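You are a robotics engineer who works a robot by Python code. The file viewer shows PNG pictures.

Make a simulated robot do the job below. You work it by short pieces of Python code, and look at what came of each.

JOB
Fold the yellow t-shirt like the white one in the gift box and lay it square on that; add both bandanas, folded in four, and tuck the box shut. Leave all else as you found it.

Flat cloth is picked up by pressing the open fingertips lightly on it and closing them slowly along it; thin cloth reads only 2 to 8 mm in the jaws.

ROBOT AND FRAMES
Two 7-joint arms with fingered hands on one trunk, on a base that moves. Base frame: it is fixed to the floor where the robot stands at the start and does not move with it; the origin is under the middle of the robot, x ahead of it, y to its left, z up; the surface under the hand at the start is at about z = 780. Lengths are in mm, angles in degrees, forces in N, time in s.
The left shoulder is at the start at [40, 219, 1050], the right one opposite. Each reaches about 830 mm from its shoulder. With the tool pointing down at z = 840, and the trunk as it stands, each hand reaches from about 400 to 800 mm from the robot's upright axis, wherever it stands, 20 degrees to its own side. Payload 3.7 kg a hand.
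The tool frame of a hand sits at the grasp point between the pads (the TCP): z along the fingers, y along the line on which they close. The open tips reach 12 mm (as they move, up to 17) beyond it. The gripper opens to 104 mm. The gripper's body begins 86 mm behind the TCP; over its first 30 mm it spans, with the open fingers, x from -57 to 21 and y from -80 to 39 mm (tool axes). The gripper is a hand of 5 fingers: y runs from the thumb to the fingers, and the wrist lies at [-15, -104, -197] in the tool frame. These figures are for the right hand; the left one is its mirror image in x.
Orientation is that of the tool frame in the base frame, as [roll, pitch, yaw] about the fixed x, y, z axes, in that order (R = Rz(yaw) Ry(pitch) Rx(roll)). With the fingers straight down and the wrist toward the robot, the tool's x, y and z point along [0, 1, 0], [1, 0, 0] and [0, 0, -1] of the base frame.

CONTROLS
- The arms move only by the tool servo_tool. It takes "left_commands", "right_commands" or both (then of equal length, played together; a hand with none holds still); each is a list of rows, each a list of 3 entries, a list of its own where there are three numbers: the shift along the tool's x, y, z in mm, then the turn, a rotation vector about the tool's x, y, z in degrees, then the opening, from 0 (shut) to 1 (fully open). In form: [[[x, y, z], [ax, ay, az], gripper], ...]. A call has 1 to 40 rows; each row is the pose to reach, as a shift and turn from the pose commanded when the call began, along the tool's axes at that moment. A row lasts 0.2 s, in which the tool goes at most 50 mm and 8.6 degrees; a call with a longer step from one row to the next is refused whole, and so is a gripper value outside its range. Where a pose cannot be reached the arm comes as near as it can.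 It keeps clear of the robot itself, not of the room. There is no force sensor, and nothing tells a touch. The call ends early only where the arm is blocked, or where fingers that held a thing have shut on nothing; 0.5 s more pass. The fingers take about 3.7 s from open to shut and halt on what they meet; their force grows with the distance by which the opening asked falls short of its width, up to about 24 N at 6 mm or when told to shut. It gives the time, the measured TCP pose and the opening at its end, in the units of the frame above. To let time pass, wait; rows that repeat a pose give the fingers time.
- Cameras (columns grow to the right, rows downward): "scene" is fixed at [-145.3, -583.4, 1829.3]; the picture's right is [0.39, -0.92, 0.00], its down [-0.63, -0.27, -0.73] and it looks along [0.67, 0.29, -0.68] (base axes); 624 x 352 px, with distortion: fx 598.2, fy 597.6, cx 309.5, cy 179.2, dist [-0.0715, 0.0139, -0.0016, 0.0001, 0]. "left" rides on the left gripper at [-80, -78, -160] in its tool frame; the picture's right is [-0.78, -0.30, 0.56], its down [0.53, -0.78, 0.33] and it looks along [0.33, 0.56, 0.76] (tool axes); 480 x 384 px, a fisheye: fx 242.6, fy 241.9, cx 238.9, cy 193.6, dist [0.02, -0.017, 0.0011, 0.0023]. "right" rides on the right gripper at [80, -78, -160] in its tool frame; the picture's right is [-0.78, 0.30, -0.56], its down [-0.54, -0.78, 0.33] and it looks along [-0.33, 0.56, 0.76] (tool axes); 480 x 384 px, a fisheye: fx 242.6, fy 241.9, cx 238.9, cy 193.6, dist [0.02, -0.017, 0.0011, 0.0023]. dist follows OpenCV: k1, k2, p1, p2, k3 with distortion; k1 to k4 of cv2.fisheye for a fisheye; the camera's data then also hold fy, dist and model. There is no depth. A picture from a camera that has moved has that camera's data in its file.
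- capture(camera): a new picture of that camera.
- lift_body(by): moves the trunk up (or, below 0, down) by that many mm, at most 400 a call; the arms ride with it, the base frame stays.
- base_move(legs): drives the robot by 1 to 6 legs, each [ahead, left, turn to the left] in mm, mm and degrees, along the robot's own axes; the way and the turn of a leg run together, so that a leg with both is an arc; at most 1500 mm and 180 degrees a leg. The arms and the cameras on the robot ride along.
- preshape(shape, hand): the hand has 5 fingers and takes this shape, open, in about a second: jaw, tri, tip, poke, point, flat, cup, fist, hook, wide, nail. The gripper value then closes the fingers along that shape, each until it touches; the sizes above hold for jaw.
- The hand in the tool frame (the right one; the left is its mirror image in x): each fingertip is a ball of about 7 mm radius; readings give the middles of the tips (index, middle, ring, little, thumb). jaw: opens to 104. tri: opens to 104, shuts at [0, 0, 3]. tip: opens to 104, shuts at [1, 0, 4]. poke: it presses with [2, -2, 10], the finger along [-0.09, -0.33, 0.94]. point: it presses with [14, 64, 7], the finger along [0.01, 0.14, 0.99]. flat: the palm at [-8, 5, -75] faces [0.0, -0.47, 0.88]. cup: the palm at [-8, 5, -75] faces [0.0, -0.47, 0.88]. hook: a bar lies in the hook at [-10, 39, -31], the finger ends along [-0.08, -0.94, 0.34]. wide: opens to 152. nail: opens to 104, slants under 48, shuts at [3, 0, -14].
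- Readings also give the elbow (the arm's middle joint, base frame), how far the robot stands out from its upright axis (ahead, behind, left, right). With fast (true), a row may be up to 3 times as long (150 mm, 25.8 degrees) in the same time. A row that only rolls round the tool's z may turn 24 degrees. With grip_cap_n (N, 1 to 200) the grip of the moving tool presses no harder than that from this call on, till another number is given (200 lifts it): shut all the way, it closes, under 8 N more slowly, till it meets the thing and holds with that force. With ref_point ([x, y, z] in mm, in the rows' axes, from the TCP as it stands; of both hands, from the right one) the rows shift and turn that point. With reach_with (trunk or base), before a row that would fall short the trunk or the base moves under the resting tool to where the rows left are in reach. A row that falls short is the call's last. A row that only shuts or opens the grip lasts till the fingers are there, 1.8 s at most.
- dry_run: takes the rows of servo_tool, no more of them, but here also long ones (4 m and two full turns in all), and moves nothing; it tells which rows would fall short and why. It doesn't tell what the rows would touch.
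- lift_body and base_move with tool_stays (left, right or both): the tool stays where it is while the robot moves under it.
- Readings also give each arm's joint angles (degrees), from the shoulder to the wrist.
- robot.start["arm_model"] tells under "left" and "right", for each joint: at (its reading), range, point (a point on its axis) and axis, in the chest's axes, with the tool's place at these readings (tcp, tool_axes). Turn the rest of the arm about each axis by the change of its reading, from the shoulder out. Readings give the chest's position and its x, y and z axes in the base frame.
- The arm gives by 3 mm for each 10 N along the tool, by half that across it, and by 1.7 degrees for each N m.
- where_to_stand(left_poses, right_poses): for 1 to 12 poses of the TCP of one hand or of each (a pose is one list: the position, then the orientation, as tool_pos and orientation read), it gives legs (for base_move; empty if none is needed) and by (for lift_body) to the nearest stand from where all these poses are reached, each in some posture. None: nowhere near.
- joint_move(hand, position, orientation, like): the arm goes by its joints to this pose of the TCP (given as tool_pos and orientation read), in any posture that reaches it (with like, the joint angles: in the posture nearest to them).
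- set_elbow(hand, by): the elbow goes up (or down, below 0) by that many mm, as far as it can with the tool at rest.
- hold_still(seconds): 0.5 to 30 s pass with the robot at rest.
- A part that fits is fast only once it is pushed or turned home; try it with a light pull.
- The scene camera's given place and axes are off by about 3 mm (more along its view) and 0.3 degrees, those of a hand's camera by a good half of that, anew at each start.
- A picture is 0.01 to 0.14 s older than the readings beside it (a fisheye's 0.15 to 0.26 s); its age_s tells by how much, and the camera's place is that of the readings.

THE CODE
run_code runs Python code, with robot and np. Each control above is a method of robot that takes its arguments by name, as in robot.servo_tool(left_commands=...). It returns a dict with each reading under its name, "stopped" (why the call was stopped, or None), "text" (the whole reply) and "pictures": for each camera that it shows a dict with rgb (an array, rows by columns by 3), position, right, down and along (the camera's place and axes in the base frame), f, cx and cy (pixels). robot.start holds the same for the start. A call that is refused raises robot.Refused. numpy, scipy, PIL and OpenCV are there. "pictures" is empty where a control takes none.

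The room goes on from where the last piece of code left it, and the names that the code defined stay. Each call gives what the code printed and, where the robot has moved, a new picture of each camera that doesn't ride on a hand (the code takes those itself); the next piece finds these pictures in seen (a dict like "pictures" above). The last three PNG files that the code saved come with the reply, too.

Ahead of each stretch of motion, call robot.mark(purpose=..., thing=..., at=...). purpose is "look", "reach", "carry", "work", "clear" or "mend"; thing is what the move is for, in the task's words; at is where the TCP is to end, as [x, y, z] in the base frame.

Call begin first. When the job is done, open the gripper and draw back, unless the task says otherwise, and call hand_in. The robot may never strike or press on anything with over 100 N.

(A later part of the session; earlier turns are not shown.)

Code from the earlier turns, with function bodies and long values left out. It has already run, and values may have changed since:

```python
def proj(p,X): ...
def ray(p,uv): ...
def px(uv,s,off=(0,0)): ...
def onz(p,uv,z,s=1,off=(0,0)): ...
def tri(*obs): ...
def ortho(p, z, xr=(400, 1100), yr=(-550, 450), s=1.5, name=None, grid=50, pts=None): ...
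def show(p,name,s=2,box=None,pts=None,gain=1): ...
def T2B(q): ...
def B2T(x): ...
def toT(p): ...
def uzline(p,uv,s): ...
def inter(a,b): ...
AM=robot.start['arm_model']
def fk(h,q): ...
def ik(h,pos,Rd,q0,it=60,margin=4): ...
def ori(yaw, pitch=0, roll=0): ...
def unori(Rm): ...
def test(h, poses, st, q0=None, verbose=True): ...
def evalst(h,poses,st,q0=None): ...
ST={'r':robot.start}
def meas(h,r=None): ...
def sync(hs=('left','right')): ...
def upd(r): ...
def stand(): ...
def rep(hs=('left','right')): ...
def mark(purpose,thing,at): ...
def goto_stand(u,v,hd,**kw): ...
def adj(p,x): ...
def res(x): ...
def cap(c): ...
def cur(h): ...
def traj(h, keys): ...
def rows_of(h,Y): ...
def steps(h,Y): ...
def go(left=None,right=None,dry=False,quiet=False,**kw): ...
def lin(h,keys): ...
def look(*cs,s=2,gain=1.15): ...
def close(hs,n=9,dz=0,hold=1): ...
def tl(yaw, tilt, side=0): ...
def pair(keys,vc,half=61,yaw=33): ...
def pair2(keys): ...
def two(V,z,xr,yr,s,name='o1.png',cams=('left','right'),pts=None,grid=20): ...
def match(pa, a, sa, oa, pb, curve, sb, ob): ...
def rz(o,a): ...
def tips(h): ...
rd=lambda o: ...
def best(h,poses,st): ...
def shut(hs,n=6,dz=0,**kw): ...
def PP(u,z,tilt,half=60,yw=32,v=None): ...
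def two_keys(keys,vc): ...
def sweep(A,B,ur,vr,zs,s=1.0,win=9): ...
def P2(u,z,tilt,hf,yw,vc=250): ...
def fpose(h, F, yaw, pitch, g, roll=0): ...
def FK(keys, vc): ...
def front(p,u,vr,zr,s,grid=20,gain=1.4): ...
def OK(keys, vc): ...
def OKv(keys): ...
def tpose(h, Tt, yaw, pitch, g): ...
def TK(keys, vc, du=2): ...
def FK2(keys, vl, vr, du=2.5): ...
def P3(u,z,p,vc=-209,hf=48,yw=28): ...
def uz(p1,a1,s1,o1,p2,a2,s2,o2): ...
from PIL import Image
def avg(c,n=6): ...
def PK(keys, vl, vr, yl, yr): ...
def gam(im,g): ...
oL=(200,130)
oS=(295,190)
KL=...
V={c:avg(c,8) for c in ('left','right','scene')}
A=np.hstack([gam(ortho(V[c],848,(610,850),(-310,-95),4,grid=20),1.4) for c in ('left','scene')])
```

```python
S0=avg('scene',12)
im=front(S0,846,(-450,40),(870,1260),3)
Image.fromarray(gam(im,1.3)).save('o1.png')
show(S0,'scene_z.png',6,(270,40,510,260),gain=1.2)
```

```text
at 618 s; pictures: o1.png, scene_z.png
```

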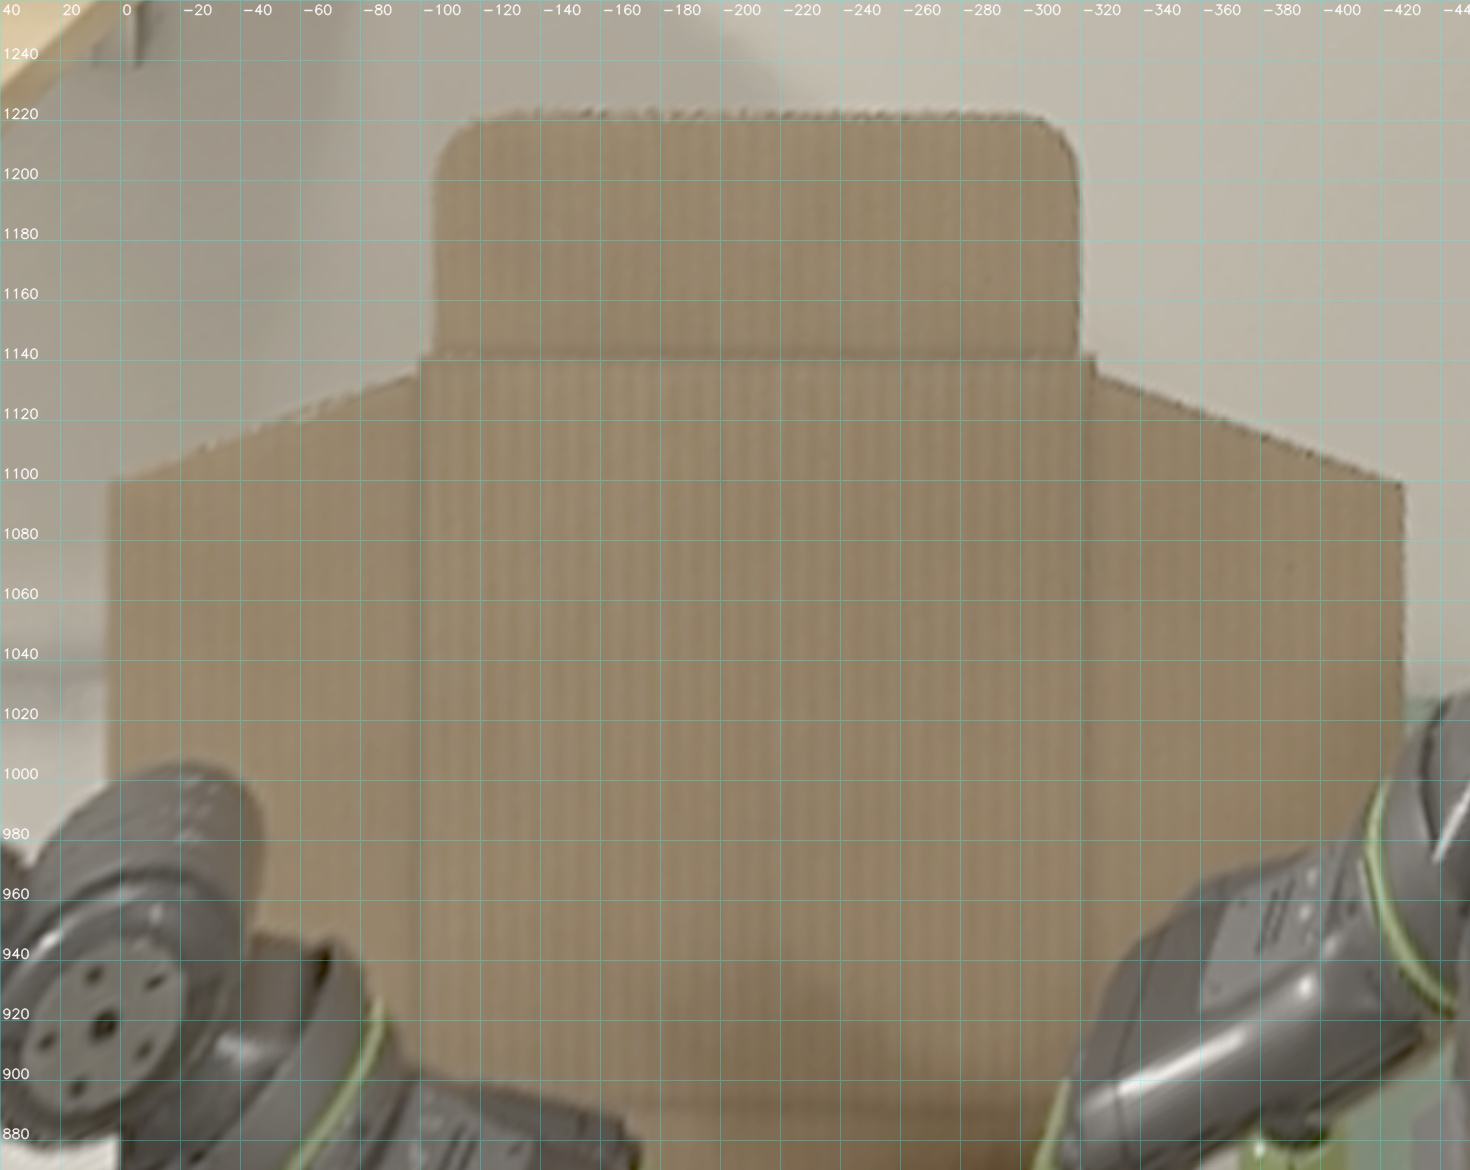

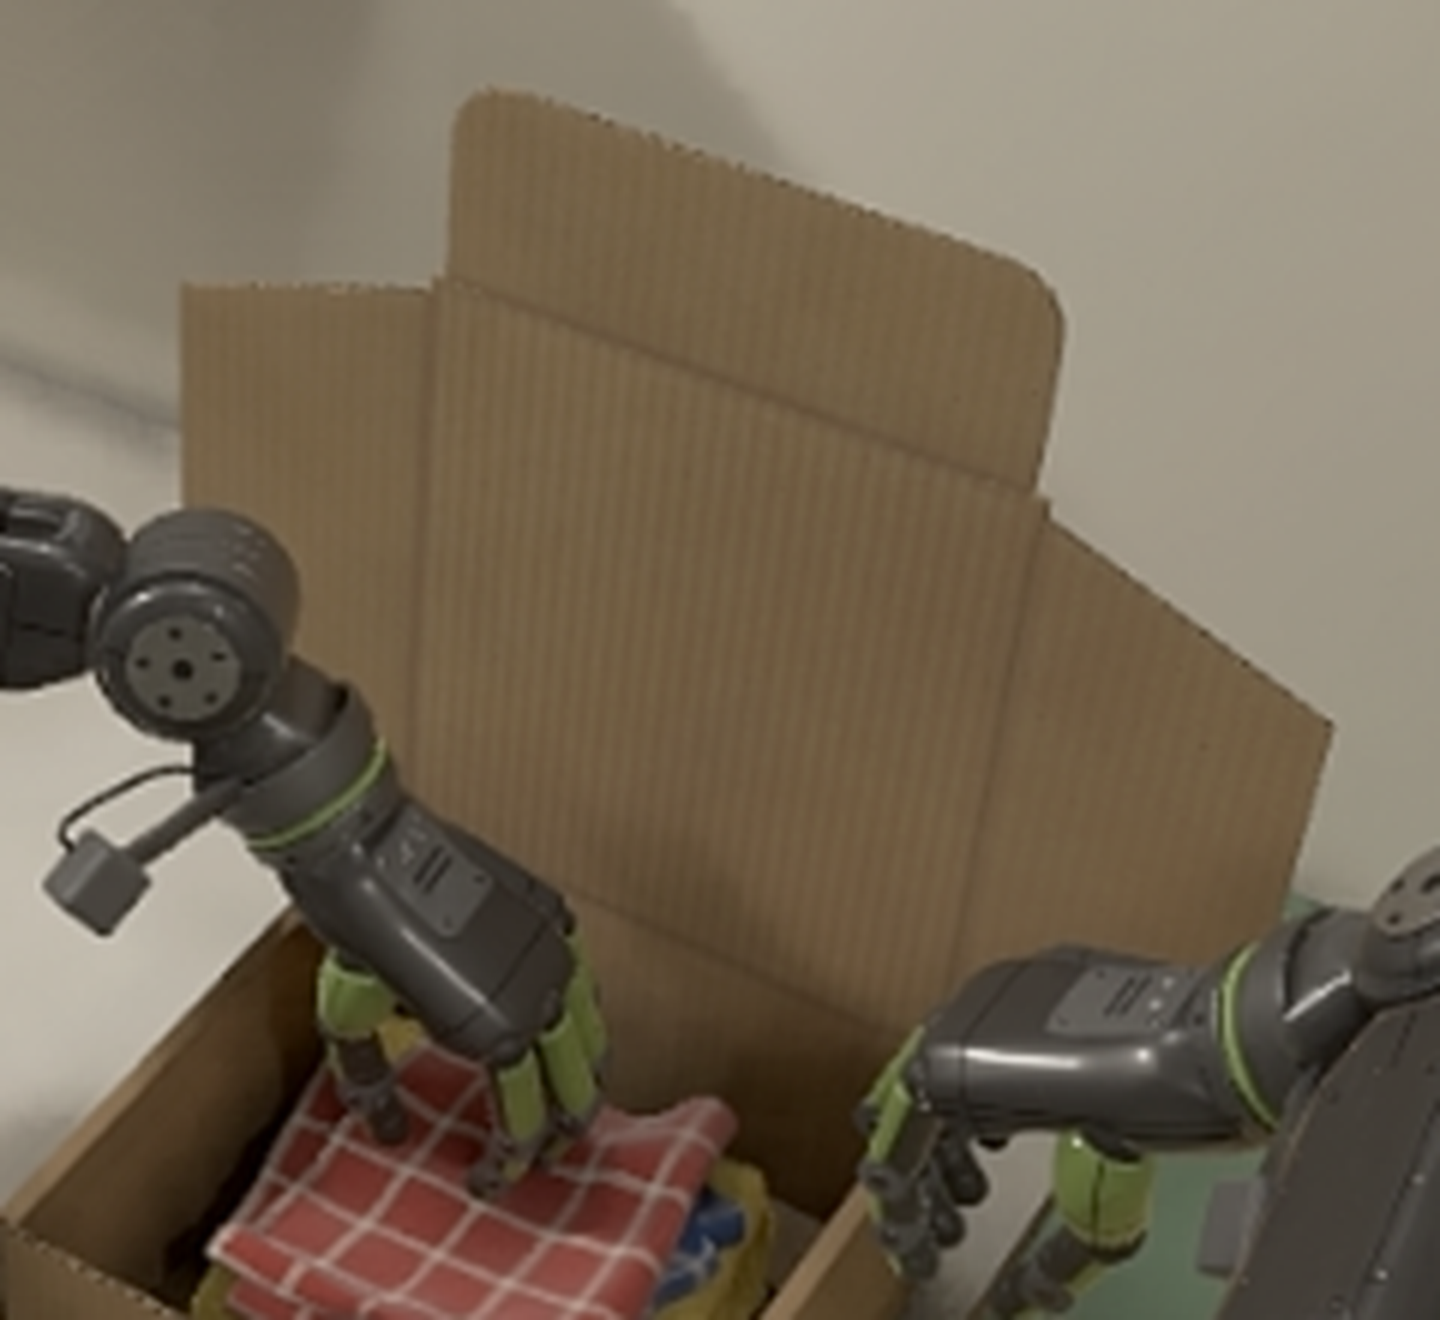

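```python
KL=[(4,[738,-174,912,-86,0,2,.28]),(10,[735,-95,1025,-48,12,0,.45]),(20,[795,-14,1112,0,25,0,.6])]
KR=[(3,list(cur('right'))),(11,[705,-335,1008,52,24,0,.12]),(21,[795,-205,1030,12,45,0,.08])]
d=go(left=KL,right=KR,dry=True)
test('left',[k[1] for k in KL],stand(),ST['r']['left_joint angles']); test('right',[k[1] for k in KR[1:]],stand(),ST['r']['right_joint angles'])
def sweepL(th,r=78,z=1088,pitch=25,g=.6,yaw=0,H=(846,-98)):
    t=np.radians(th); p=np.array([H[0]-r*np.sin(t)+9*np.cos(t),H[1]+r*np.cos(t)+9*np.sin(t),z])
    q=p-ori(yaw,pitch,0)@np.array([-6,7+52*g,3.5]); return list(q)+[yaw,pitch,0,g]
test('left',[sweepL(t) for t in (0,45,90,125)],stand(),ST['r']['left_joint angles'])
```

```text
{'left': (np.float64(26.5), np.float64(8.8)), 'right': (np.float64(20.9), np.float64(6.7))}
every row is in reach
left fingertips at the last pose, as now bent (base frame): [[797.0, -168.0, 1117.0], [801.0, -151.0, 1117.0], [803.0, -135.0, 1120.0], [802.0, -119.0, 1133.0], [762.0, -155.0, 1102.0]]
right fingertips at the last pose, as now bent (base frame): [[757.0, -339.0, 1038.0], [758.0, -356.0, 1038.0], [756.0, -373.0, 1042.0], [749.0, -389.0, 1052.0], [735.0, -346.0, 1017.0]]
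left [738, -174, 912, -86, 0, 2, 0.28] err 0.0 [ 83.  23. -86.  76.  96. -55. -25.] elbow [ 600.  189. 1113.] wrist [ 739.  -69. 1109.]
left [735, -95, 1025, -48, 12, 0, 0.45] err 0.0 [ 94.  44. -87. 109.  68. -53.  37.] elbow [ 566.  301. 1169.] wrist [ 650.   21. 1196.]
left [795, -14, 1112, 0, 25, 0, 0.6] err 0.0 [102.  41. -86. 112.  42. -88.  81.] elbow [ 569.  287. 1204.] wrist [6.170e+02 1.000e+00 1.247e+03]
right [705, -335, 1008, 52, 24, 0, 0.12] err 0.1 [ 84.  56. -82.  89. 128. -44. -49.] elbow [ 327. -565. 1132.] wrist [ 609. -483. 1146.]
right [795, -205, 1030, 12, 45, 0, 0.08] err 47.3 [ 112.   29. -138.  100.  141.   40.  -24.] elbow [ 427. -473. 1243.] wrist [ 606. -320. 1068.]
left [np.float64(818.8998786191075), np.float64(-14.0), np.float64(1075.0280596561336), 0, 25, 0, 0.6] err 0.0 [ 92.  40. -81. 108.  34. -86.  77.] elbow [ 576.  283. 1161.] wrist [6.41e+02 1.00e+00 1.21e+03]
left [np.float64(761.1095107172358), np.float64(-30.48171003677036), np.float64(1075.0280596561336), 0, 25, 0, 0.6] err 0.0 [ 93.  39. -81. 119.  34. -97.  84.] elbow [ 579.  274. 1165.] wrist [ 583.  -15. 1210.]
left [np.float64(731.8998786191075), np.float64(-83.0), np.float64(1075.0280596561336), 0, 25, 0, 0.6] err 0.0 [  94.   28.  -82.  118.   35. -104.   90.] elbow [ 596.  220. 1172.] wrist [ 554.  -68. 1210.]
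left [np.float64(740.8438312374068), np.float64(-129.3665936367807), np.float64(1075.0280596561336), 0, 25, 0, 0.6] err 0.0 [  95.   20.  -84.  109.   34. -103.   90.] elbow [ 602.  175. 1178.] wrist [ 563. -114. 1210.]
at 618 s; pictures: scene
```

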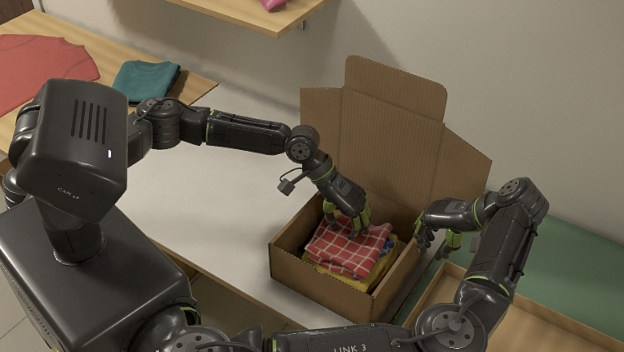

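```python
print({h:[j for j in np.array(AM[h]['range']).tolist()] for h in AM} if 'range' in AM['left'] else AM['left'].keys())
KL=[(4,[738,-174,912,-86,0,2,.28]),(10,[735,-95,1025,-50,12,0,.45]),(21,[795,-14,1112,0,25,0,.6])]
YR=traj('right',KR)
test('right',[list(np.round(y[:6])) for y in YR[3::2]],stand(),ST['r']['right_joint angles'])
def sweepR(th,r=78,z=1088,pitch=25,g=.6,yaw=0,H=(846,-325)):
    t=np.radians(th); p=np.array([H[0]-r*np.sin(t)+9*np.cos(t),H[1]-r*np.cos(t)-9*np.sin(t),z])
    q=p-ori(yaw,pitch,0)@np.array([6,7+52*g,3.5]); return list(q)+[yaw,pitch,0,g]
test('right',[list(np.round(sweepR(t))) for t in (0,45,90,125)],stand(),np.array([90,30,-85,100,40,-80,80.]))
```

```text
{'left': [[-66.0, 170.0], [-23.0, 147.0], [-147.0, 147.0], [2.0, 144.0], [-164.0, 164.0], [-115.0, 115.0], [-172.0, 172.0]], 'right': [[-66.0, 170.0], [-23.0, 147.0], [-147.0, 147.0], [2.0, 144.0], [-164.0, 164.0], [-115.0, 115.0], [-172.0, 172.0]]}
right [np.float64(690.0), np.float64(-393.0), np.float64(976.0), np.float64(87.0), np.float64(6.0), np.float64(0.0)] err 0.0 [ 88.  40. -84.  55. 129. -88. -83.] elbow [ 405. -515. 1145.] wrist [ 698. -518. 1161.]
right [np.float64(693.0), np.float64(-383.0), np.float64(983.0), np.float64(80.0), np.float64(9.0), np.float64(0.0)] err 0.0 [ 87.  43. -81.  61. 129. -82. -76.] elbow [ 392. -526. 1140.] wrist [ 685. -518. 1161.]
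right [np.float64(697.0), np.float64(-365.0), np.float64(994.0), np.float64(68.0), np.float64(15.0), np.float64(0.0)] err 0.0 [ 84.  49. -78.  72. 130. -69. -64.] elbow [ 364. -545. 1132.] wrist [ 654. -511. 1157.]
right [np.float64(702.0), np.float64(-345.0), np.float64(1004.0), np.float64(57.0), np.float64(21.0), np.float64(0.0)] err 0.0 [ 81.  54. -77.  84. 127. -54. -53.] elbow [ 338. -559. 1125.] wrist [ 623. -494. 1151.]
right [np.float64(710.0), np.float64(-324.0), np.float64(1011.0), np.float64(47.0), np.float64(26.0), np.float64(0.0)] err 0.0 [ 81.  57. -79.  94. 120. -38. -39.] elbow [ 323. -567. 1125.] wrist [ 598. -466. 1142.]
right [np.float64(728.0), np.float64(-295.0), np.float64(1017.0), np.float64(37.0), np.float64(32.0), np.float64(0.0)] err 0.0 [ 87.  57. -90. 102.  99. -19. -12.] elbow [ 327. -566. 1140.] wrist [ 583. -423. 1129.]
right [np.float64(751.0), np.float64(-261.0), np.float64(1022.0), np.float64(27.0), np.float64(37.0), np.float64(0.0)] err 0.0 [ 74.  51. -76. 107.  44. -26.  39.] elbow [ 349. -549. 1098.] wrist [ 578. -366. 1117.]
right [np.float64(775.0), np.float64(-231.0), np.float64(1027.0), np.float64(19.0), np.float64(41.0), np.float64(0.0)] err 0.0 [ 66.  41. -67. 108.  22. -38.  53.] elbow [ 379. -517. 1055.] wrist [ 583. -313. 1107.]
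right [np.float64(791.0), np.float64(-210.0), np.float64(1030.0), np.float64(13.0), np.float64(44.0), np.float64(0.0)] err 0.0 [ 62.  34. -63. 107.   9. -46.  58.] elbow [ 400. -486. 1028.] wrist [ 588. -272. 1099.]
right [np.float64(819.0), np.float64(-409.0), np.float64(1075.0), np.float64(0.0), np.float64(25.0), np.float64(0.0), np.float64(1.0)] err 0.0 [ 93.  47. -83.  86.  57. -45.  40.] elbow [ 375. -538. 1165.] wrist [ 641. -424. 1210.]
right [np.float64(761.0), np.float64(-393.0), np.float64(1075.0), np.float64(0.0), np.float64(25.0), np.float64(0.0), np.float64(1.0)] err 0.0 [ 93.  55. -83. 102.  52. -51.  48.] elbow [ 337. -561. 1163.] wrist [ 583. -408. 1210.]
right [np.float64(732.0), np.float64(-340.0), np.float64(1075.0), np.float64(0.0), np.float64(25.0), np.float64(0.0), np.float64(1.0)] err 0.0 [ 93.  53. -82. 112.  46. -59.  59.] elbow [ 346. -556. 1164.] wrist [ 554. -355. 1210.]
right [np.float64(741.0), np.float64(-294.0), np.float64(1075.0), np.float64(0.0), np.float64(25.0), np.float64(0.0), np.float64(1.0)] err 0.0 [ 93.  45. -82. 112.  42. -64.  64.] elbow [ 380. -534. 1165.] wrist [ 563. -309. 1210.]
at 618 s; pictures: none, as the robot has not moved
```

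```python
KR=[(2,list(cur('right'))),(12,[705,-335,1008,32,14,0,.12]),(22,[795,-205,1030,12,45,0,.08])]
YR=traj('right',KR)
test('right',[[float(x) for x in np.round(y[:6])] for y in YR[3::2]],stand(),ST['r']['right_joint angles'])
d=go(left=KL,right=KR,dry=True)
```

```text
right [691.0, -391.0, 978.0, 83.0, 5.0, 0.0] err 0.0 [ 89.  41. -84.  59. 128. -85. -78.] elbow [ 398. -521. 1147.] wrist [ 691. -513. 1165.]
right [693.0, -382.0, 984.0, 71.0, 7.0, 0.0] err 0.0 [ 88.  47. -83.  69. 126. -74. -65.] elbow [ 375. -539. 1145.] wrist [ 666. -508. 1167.]
right [696.0, -368.0, 993.0, 56.0, 9.0, 0.0] err 0.0 [ 89.  52. -84.  82. 120. -60. -46.] elbow [ 349. -555. 1148.] wrist [ 634. -488. 1171.]
right [700.0, -352.0, 1001.0, 42.0, 11.0, 0.0] err 0.0 [ 92.  56. -88.  93. 108. -48. -23.] elbow [ 333. -563. 1158.] wrist [ 606. -457. 1175.]
right [705.0, -335.0, 1008.0, 32.0, 14.0, 0.0] err 0.0 [ 95.  56. -92. 101.  93. -40.   0.] elbow [ 328. -565. 1167.] wrist [ 587. -427. 1174.]
right [717.0, -312.0, 1014.0, 26.0, 19.0, 0.0] err 0.0 [ 95.  55. -94. 105.  76. -35.  21.] elbow [ 334. -562. 1169.] wrist [ 577. -397. 1167.]
right [739.0, -280.0, 1019.0, 21.0, 26.0, 0.0] err 0.0 [ 92.  51. -93. 108.  51. -34.  46.] elbow [ 355. -551. 1158.] wrist [ 576. -359. 1151.]
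right [763.0, -246.0, 1024.0, 16.0, 35.0, 0.0] err 0.0 [ 83.  45. -86. 110.  25. -40.  66.] elbow [ 380. -534. 1124.] wrist [ 576. -315. 1126.]
right [784.0, -219.0, 1028.0, 13.0, 41.0, 0.0] err 0.0 [ 77.  39. -82. 108.  11. -45.  73.] elbow [ 403. -511. 1097.] wrist [ 585. -280. 1108.]
right [795.0, -205.0, 1030.0, 12.0, 45.0, 0.0] err 0.0 [ 74.  36. -80. 106.   3. -46.  76.] elbow [ 412. -497. 1079.] wrist [ 590. -264. 1096.]
{'left': (np.float64(26.6), np.float64(8.3)), 'right': (np.float64(21.1), np.float64(7.8))}
every row is in reach
left fingertips at the last pose, as now bent (base frame): [[797.0, -168.0, 1117.0], [801.0, -151.0, 1117.0], [803.0, -135.0, 1120.0], [802.0, -119.0, 1133.0], [762.0, -155.0, 1102.0]]
right fingertips at the last pose, as now bent (base frame): [[757.0, -339.0, 1038.0], [758.0, -356.0, 1038.0], [756.0, -373.0, 1042.0], [749.0, -389.0, 1052.0], [735.0, -346.0, 1017.0]]
at 618 s; pictures: scene
```

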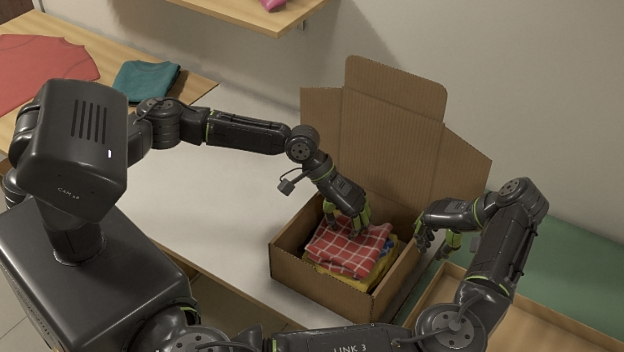

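```python
YL=traj('left',KL); YR=traj('right',KR)
mark('clear','red bandana',tuple(YL[6,:3]))
r=go(left=YL[:7],right=YR[:7])
V={c:avg(c,8) for c in ('left','right','scene')}
show(V['left'],'left.png',5,(190,100,470,384),gain=1.5); show(V['scene'],'scene_z.png',14,(295,190,405,295),gain=1.4)
A=np.hstack([gam(ortho(V[c],848,(590,860),(-335,-85),3.5,grid=20),1.4) for c in ('left','right')])
Image.fromarray(A).save('o1.png')
```

```text
t 620.0 stopped None stand [ 201.8  -56.9  -12.2 1150.4]
  left [ 737.3 -140.   972.8] [-72.    5.    0.8] w 38.0 | meas-cmd [0.8 0.2 0.5] q [ 88  34 -85  92  90 -52  -3] elb [ 587.  247. 1143.]
  right [ 694.9 -374.8  988.5] [63.7  7.9  0. ] w 16.5 | meas-cmd [0.7 0.4 0.3] q [ 89  50 -85  77 124 -66 -55] elb [ 360. -553. 1150.]
  wall 14s
at 620 s; pictures: scene, left.png, scene_z.png, o1.png
```

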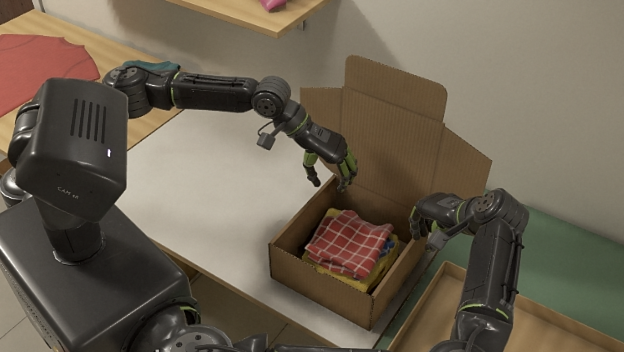

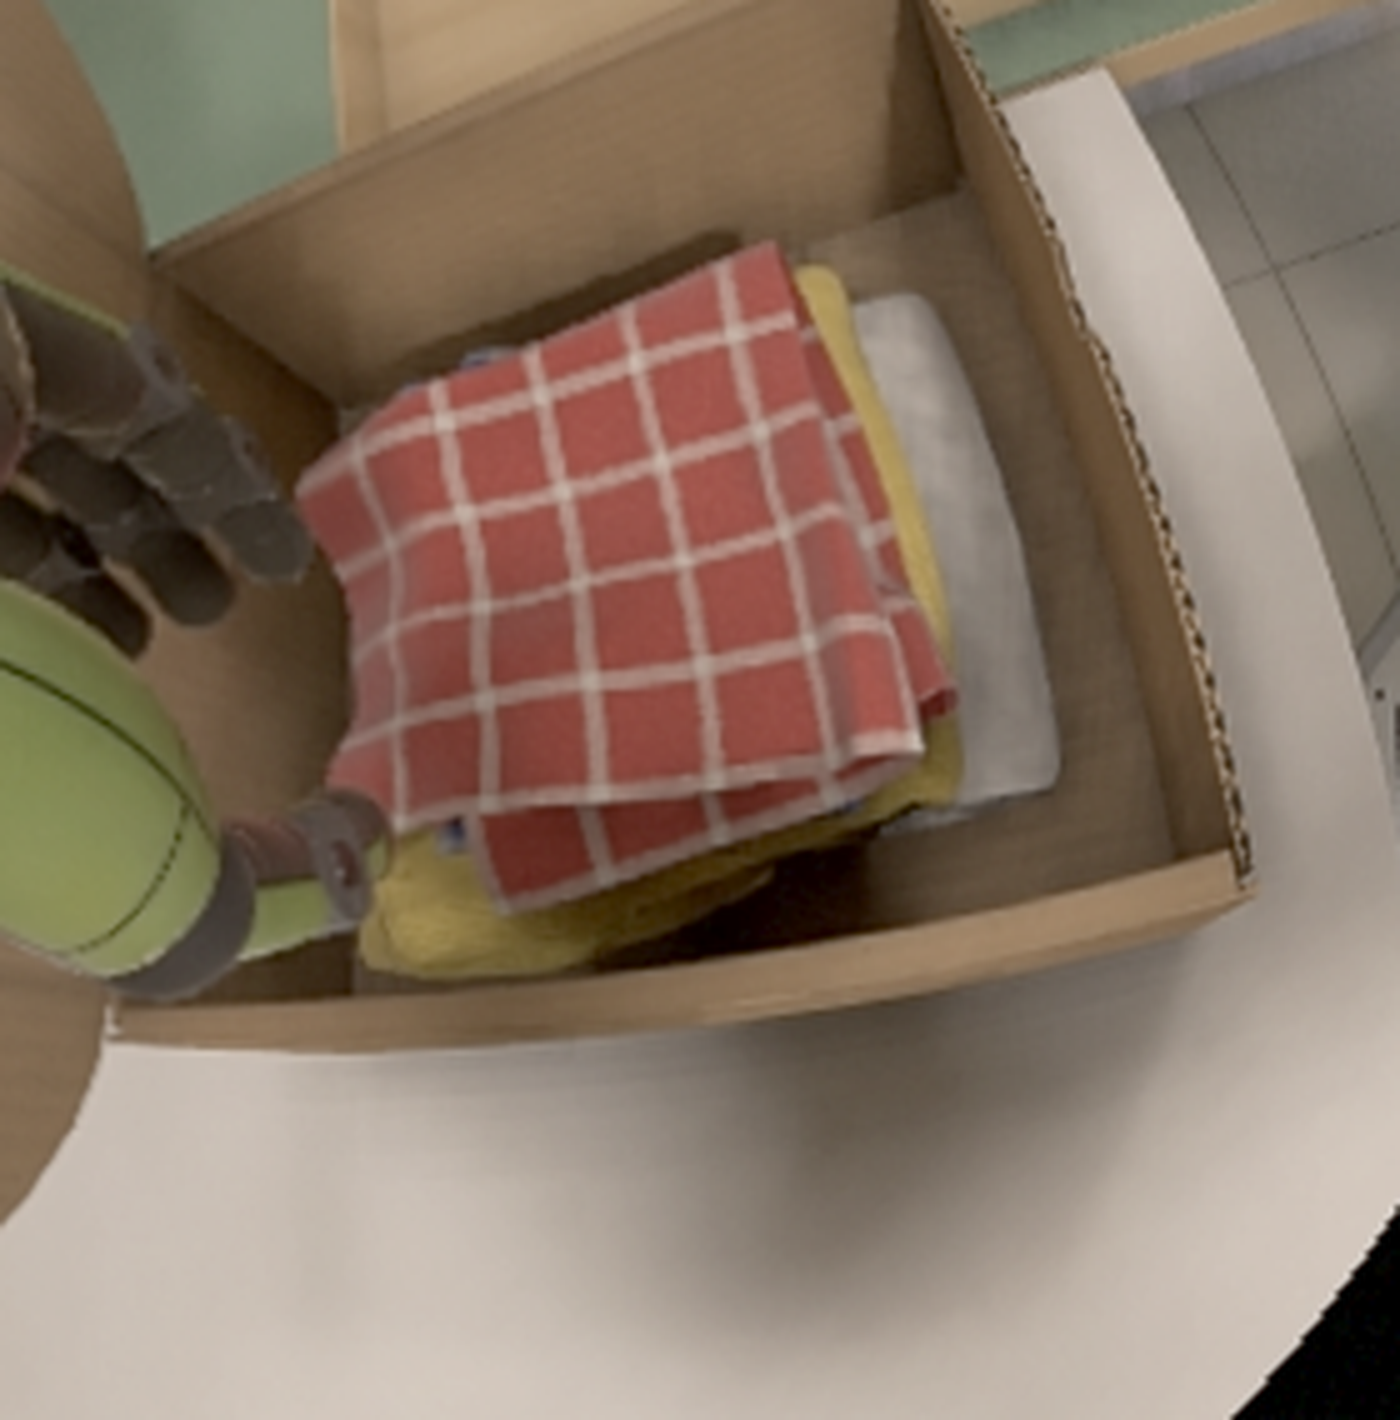

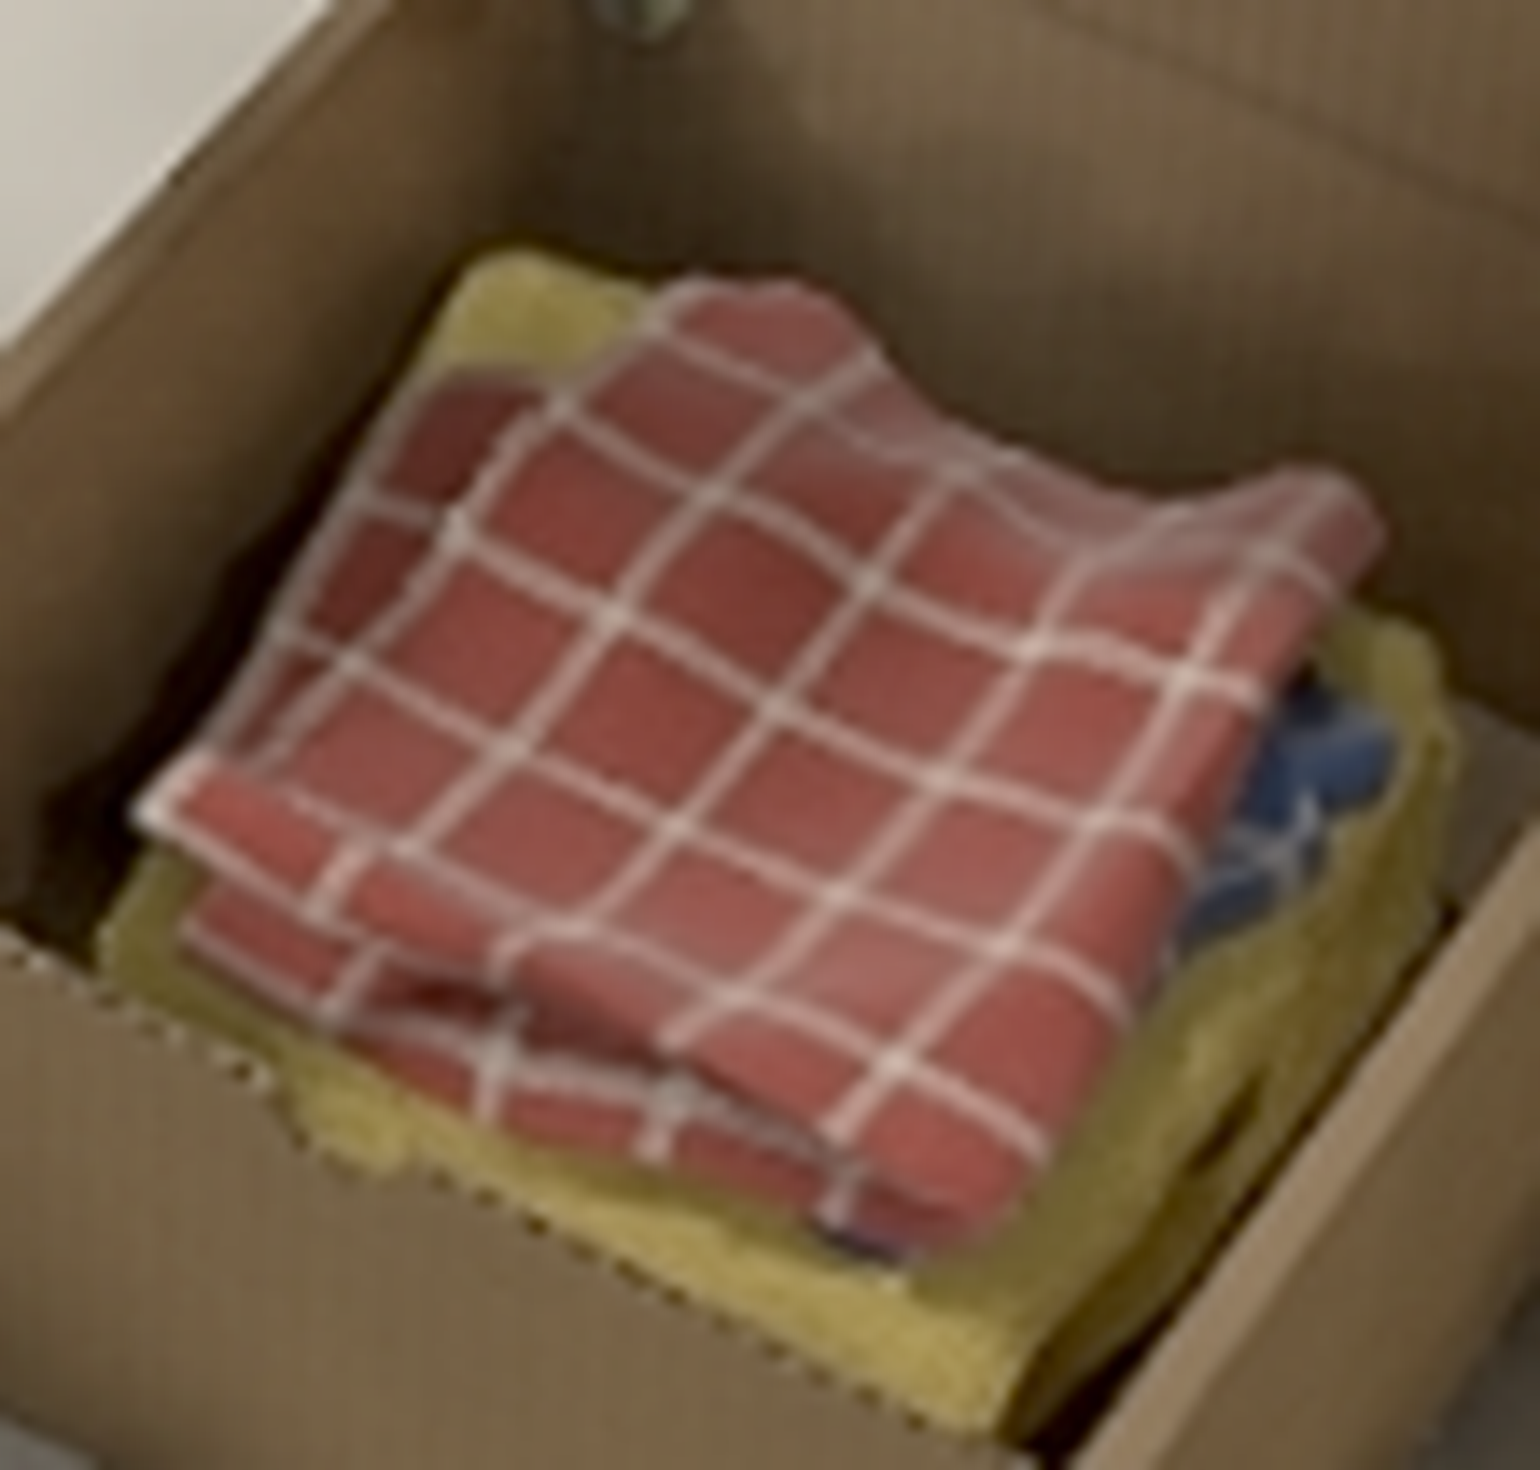

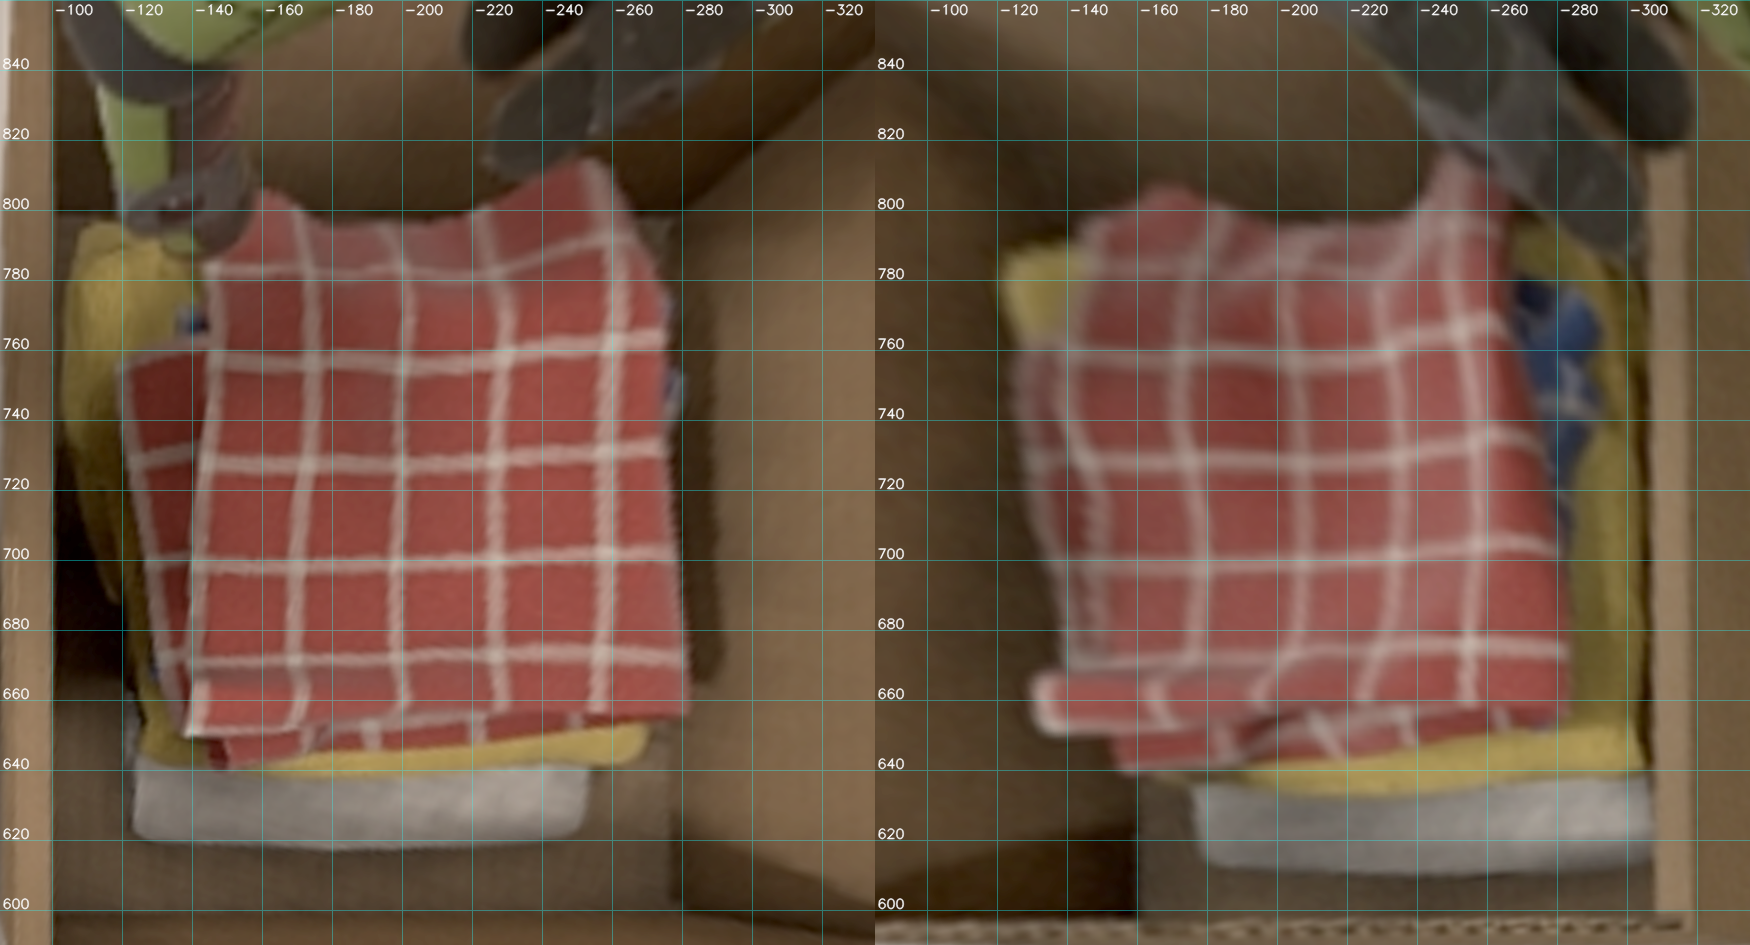

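```python
mark('reach','gift box',(795,-14,1112))
r=go(left=YL[7:],right=YR[7:])
V={c:avg(c,8) for c in ('left','right','scene')}
show(V['left'],'left.png',2.5,gain=1.3); show(V['right'],'right.png',2.5,gain=1.3); show(V['scene'],'scene_z.png',6,(250,20,510,260),gain=1.2)
print(np.round(tips('left'),1)); print(np.round(tips('right'),1))
```

```text
t 624.1 stopped None stand [ 201.9  -57.   -12.2 1149.3]
  left [ 794.7  -13.5 1112.2] [-0.1 25.  -0.3] w 60.1 | meas-cmd [-0.3  0.5  0.2] q [102  42 -85 113  41 -88  80] elb [ 565.  289. 1202.]
  right [ 795.1 -203.8 1030.4] [12.2 44.9 -0.3] w 8.2 | meas-cmd [0.1 1.2 0.4] q [ 75  35 -81 107   3 -47  77] elb [ 415. -500. 1084.]
  wall 4s
[[ 831.1  -19.5 1124.6]
 [ 830.8   -1.8 1124.8]
 [ 829.6   14.7 1127. ]
 [ 826.5   29.3 1140. ]
 [ 761.4  -13.9 1093.3]]
[[ 804.9 -195.7 1035.6]
 [ 808.1 -212.7 1035.1]
 [ 809.5 -230.1 1038.6]
 [ 805.  -245.4 1049. ]
 [ 788.  -205.2 1019.3]]
at 624 s; pictures: scene, left.png, right.png, scene_z.png
```

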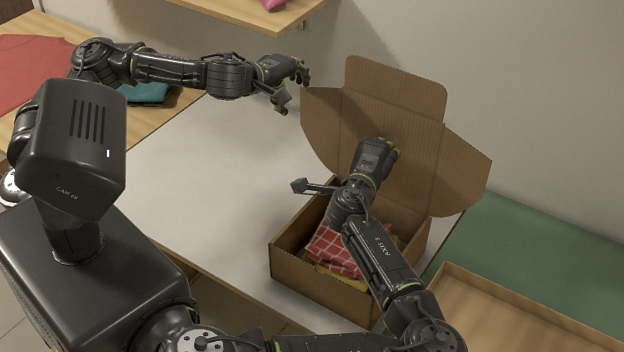

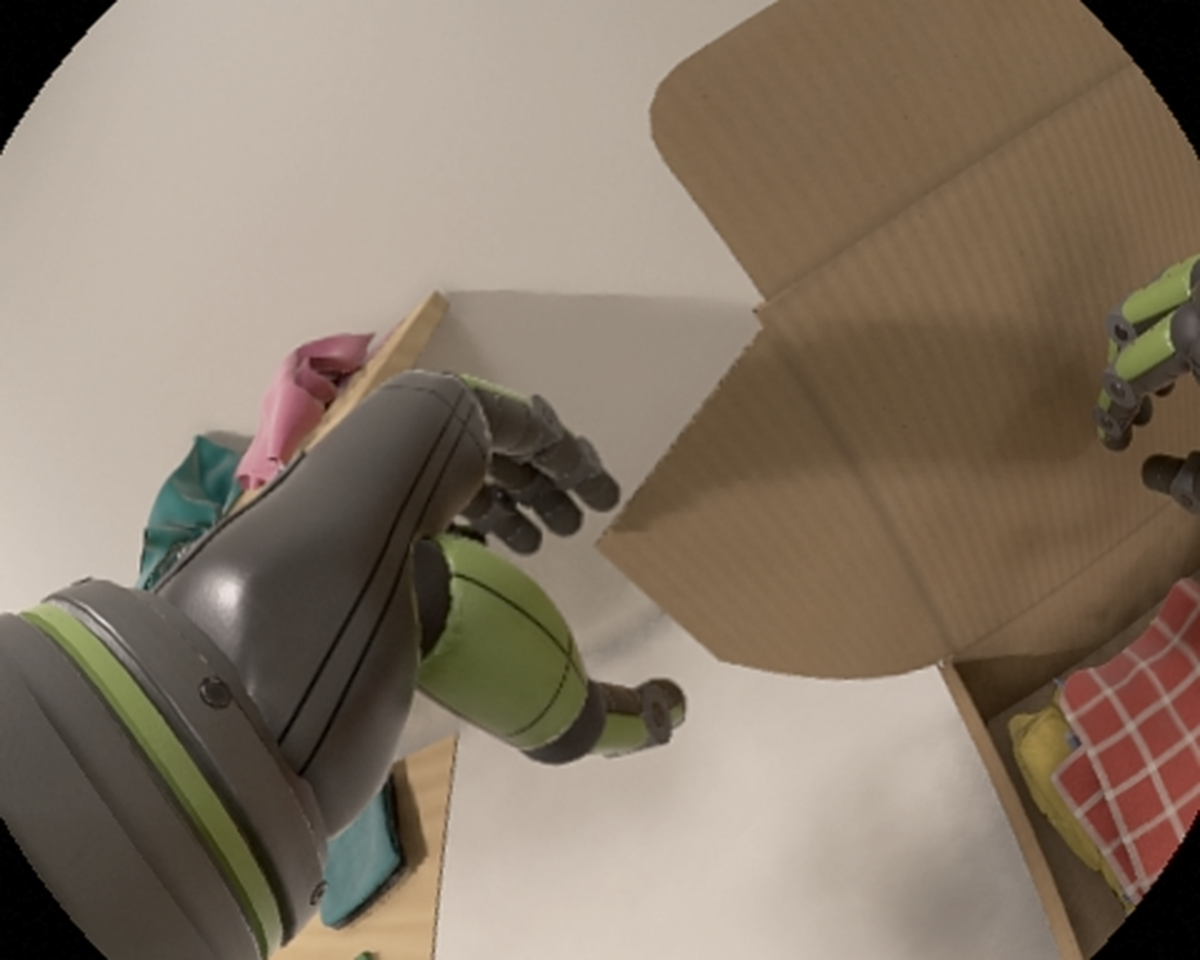

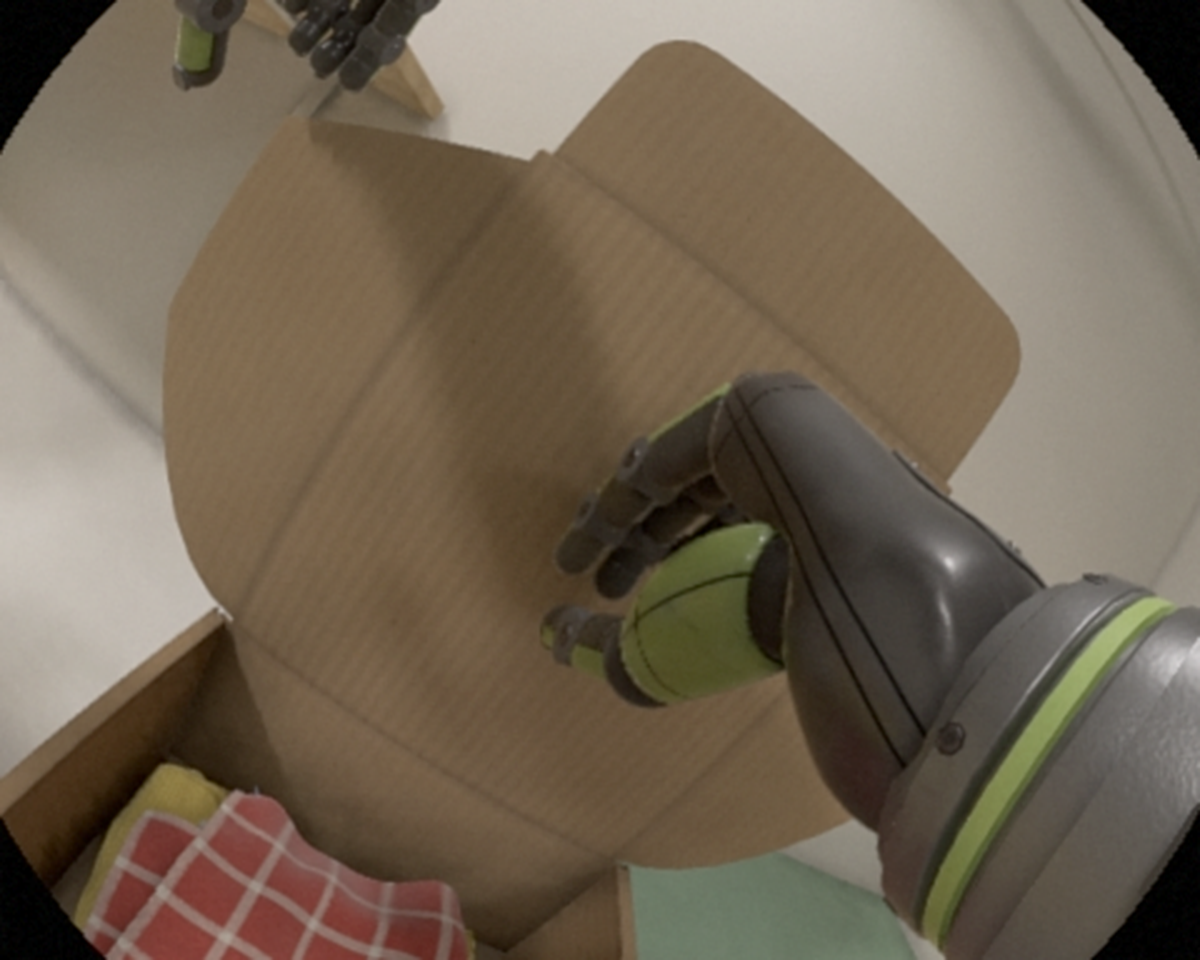

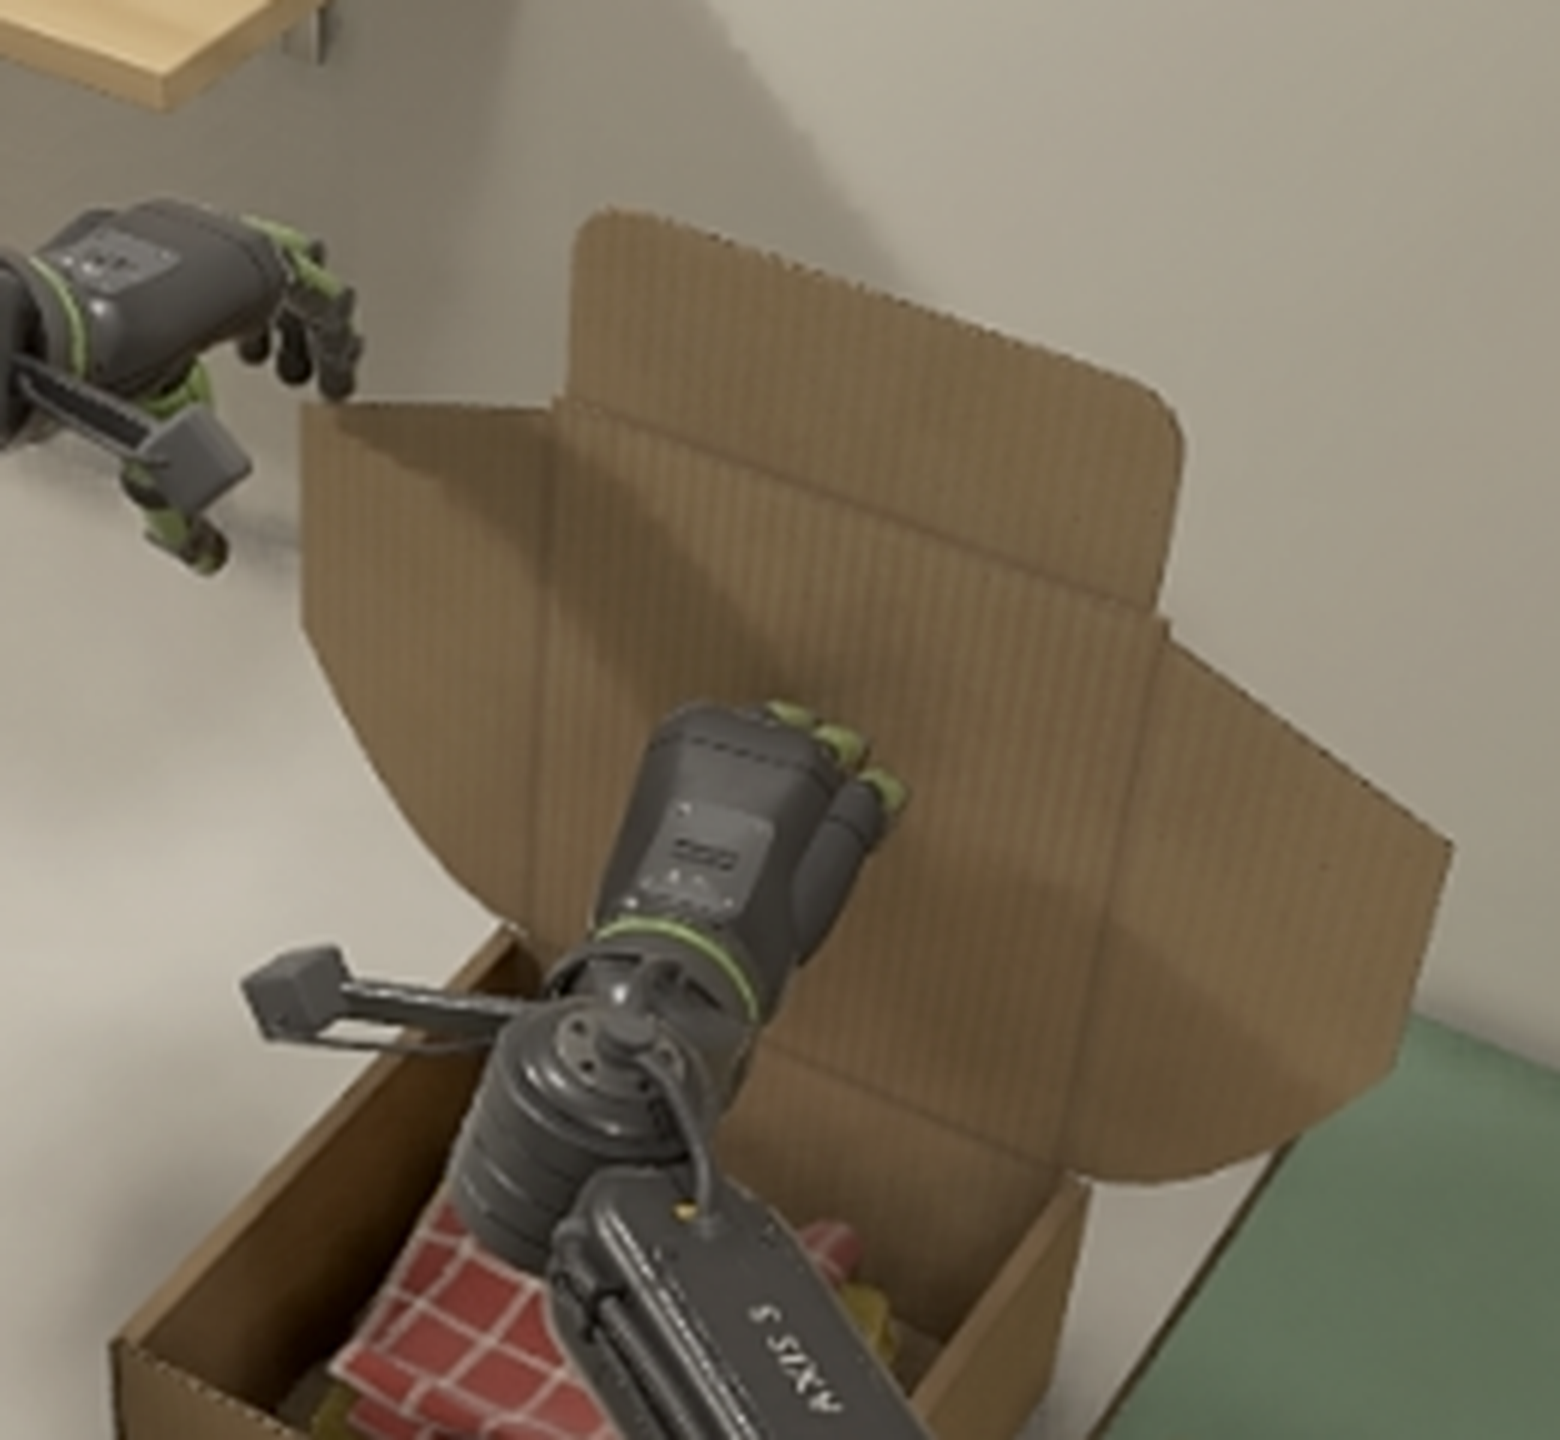

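```python
oS=(250,20)
def T3(l,r_,s):
    a=[]
    if l: a.append((V['left'],l,2.5))
    if r_: a.append((V['right'],r_,2.5))
    if s: a.append((V['scene'],s,6,oS))
    return tri(*a)
print('flap tip',T3((597,545),(292,116),(301,403)),T3((597,545),None,(301,403)))
print('flap low',T3((720,659),(169,312),(302,625)))
print('lid top L',T3((753,311),(540,151),(553,398)),T3((753,311),(540,151),None))
print('tuck root L',T3((767,301),(556,154),(568,396)))
print('hinge L',T3((950,655),(233,622),(525,935)))
print('lid top R',T3(None,(951,487),(1170,622)))
print('hinge R',T3(None,(615,860),(1065,1168)))
```

```text
flap tip (array([8.3870e+02, 1.0000e-01, 1.1031e+03]), [1.9, 2.4, 2.1]) (array([ 846.3,    3.2, 1098.1]), [1.5, 1.5])
flap low (array([ 839.4,    1.1, 1004.9]), [1.3, 2.2, 1.0])
lid top L (array([ 840.9,  -99.3, 1143.7]), [0.7, 3.2, 2.7]) (array([ 837.1,  -98.5, 1144.2]), [1.4, 1.4])
tuck root L (array([ 840.5, -105. , 1145.6]), [2.0, 3.2, 3.1])
hinge L (array([843.2, -97.6, 897.8]), [0.4, 2.7, 2.3])
lid top R (array([ 846.1, -322.3, 1145.1]), [4.3, 4.3])
hinge R (array([ 849.2, -324.3,  894.1]), [2.2, 2.2])
at 624 s; pictures: none, as the robot has not moved
```

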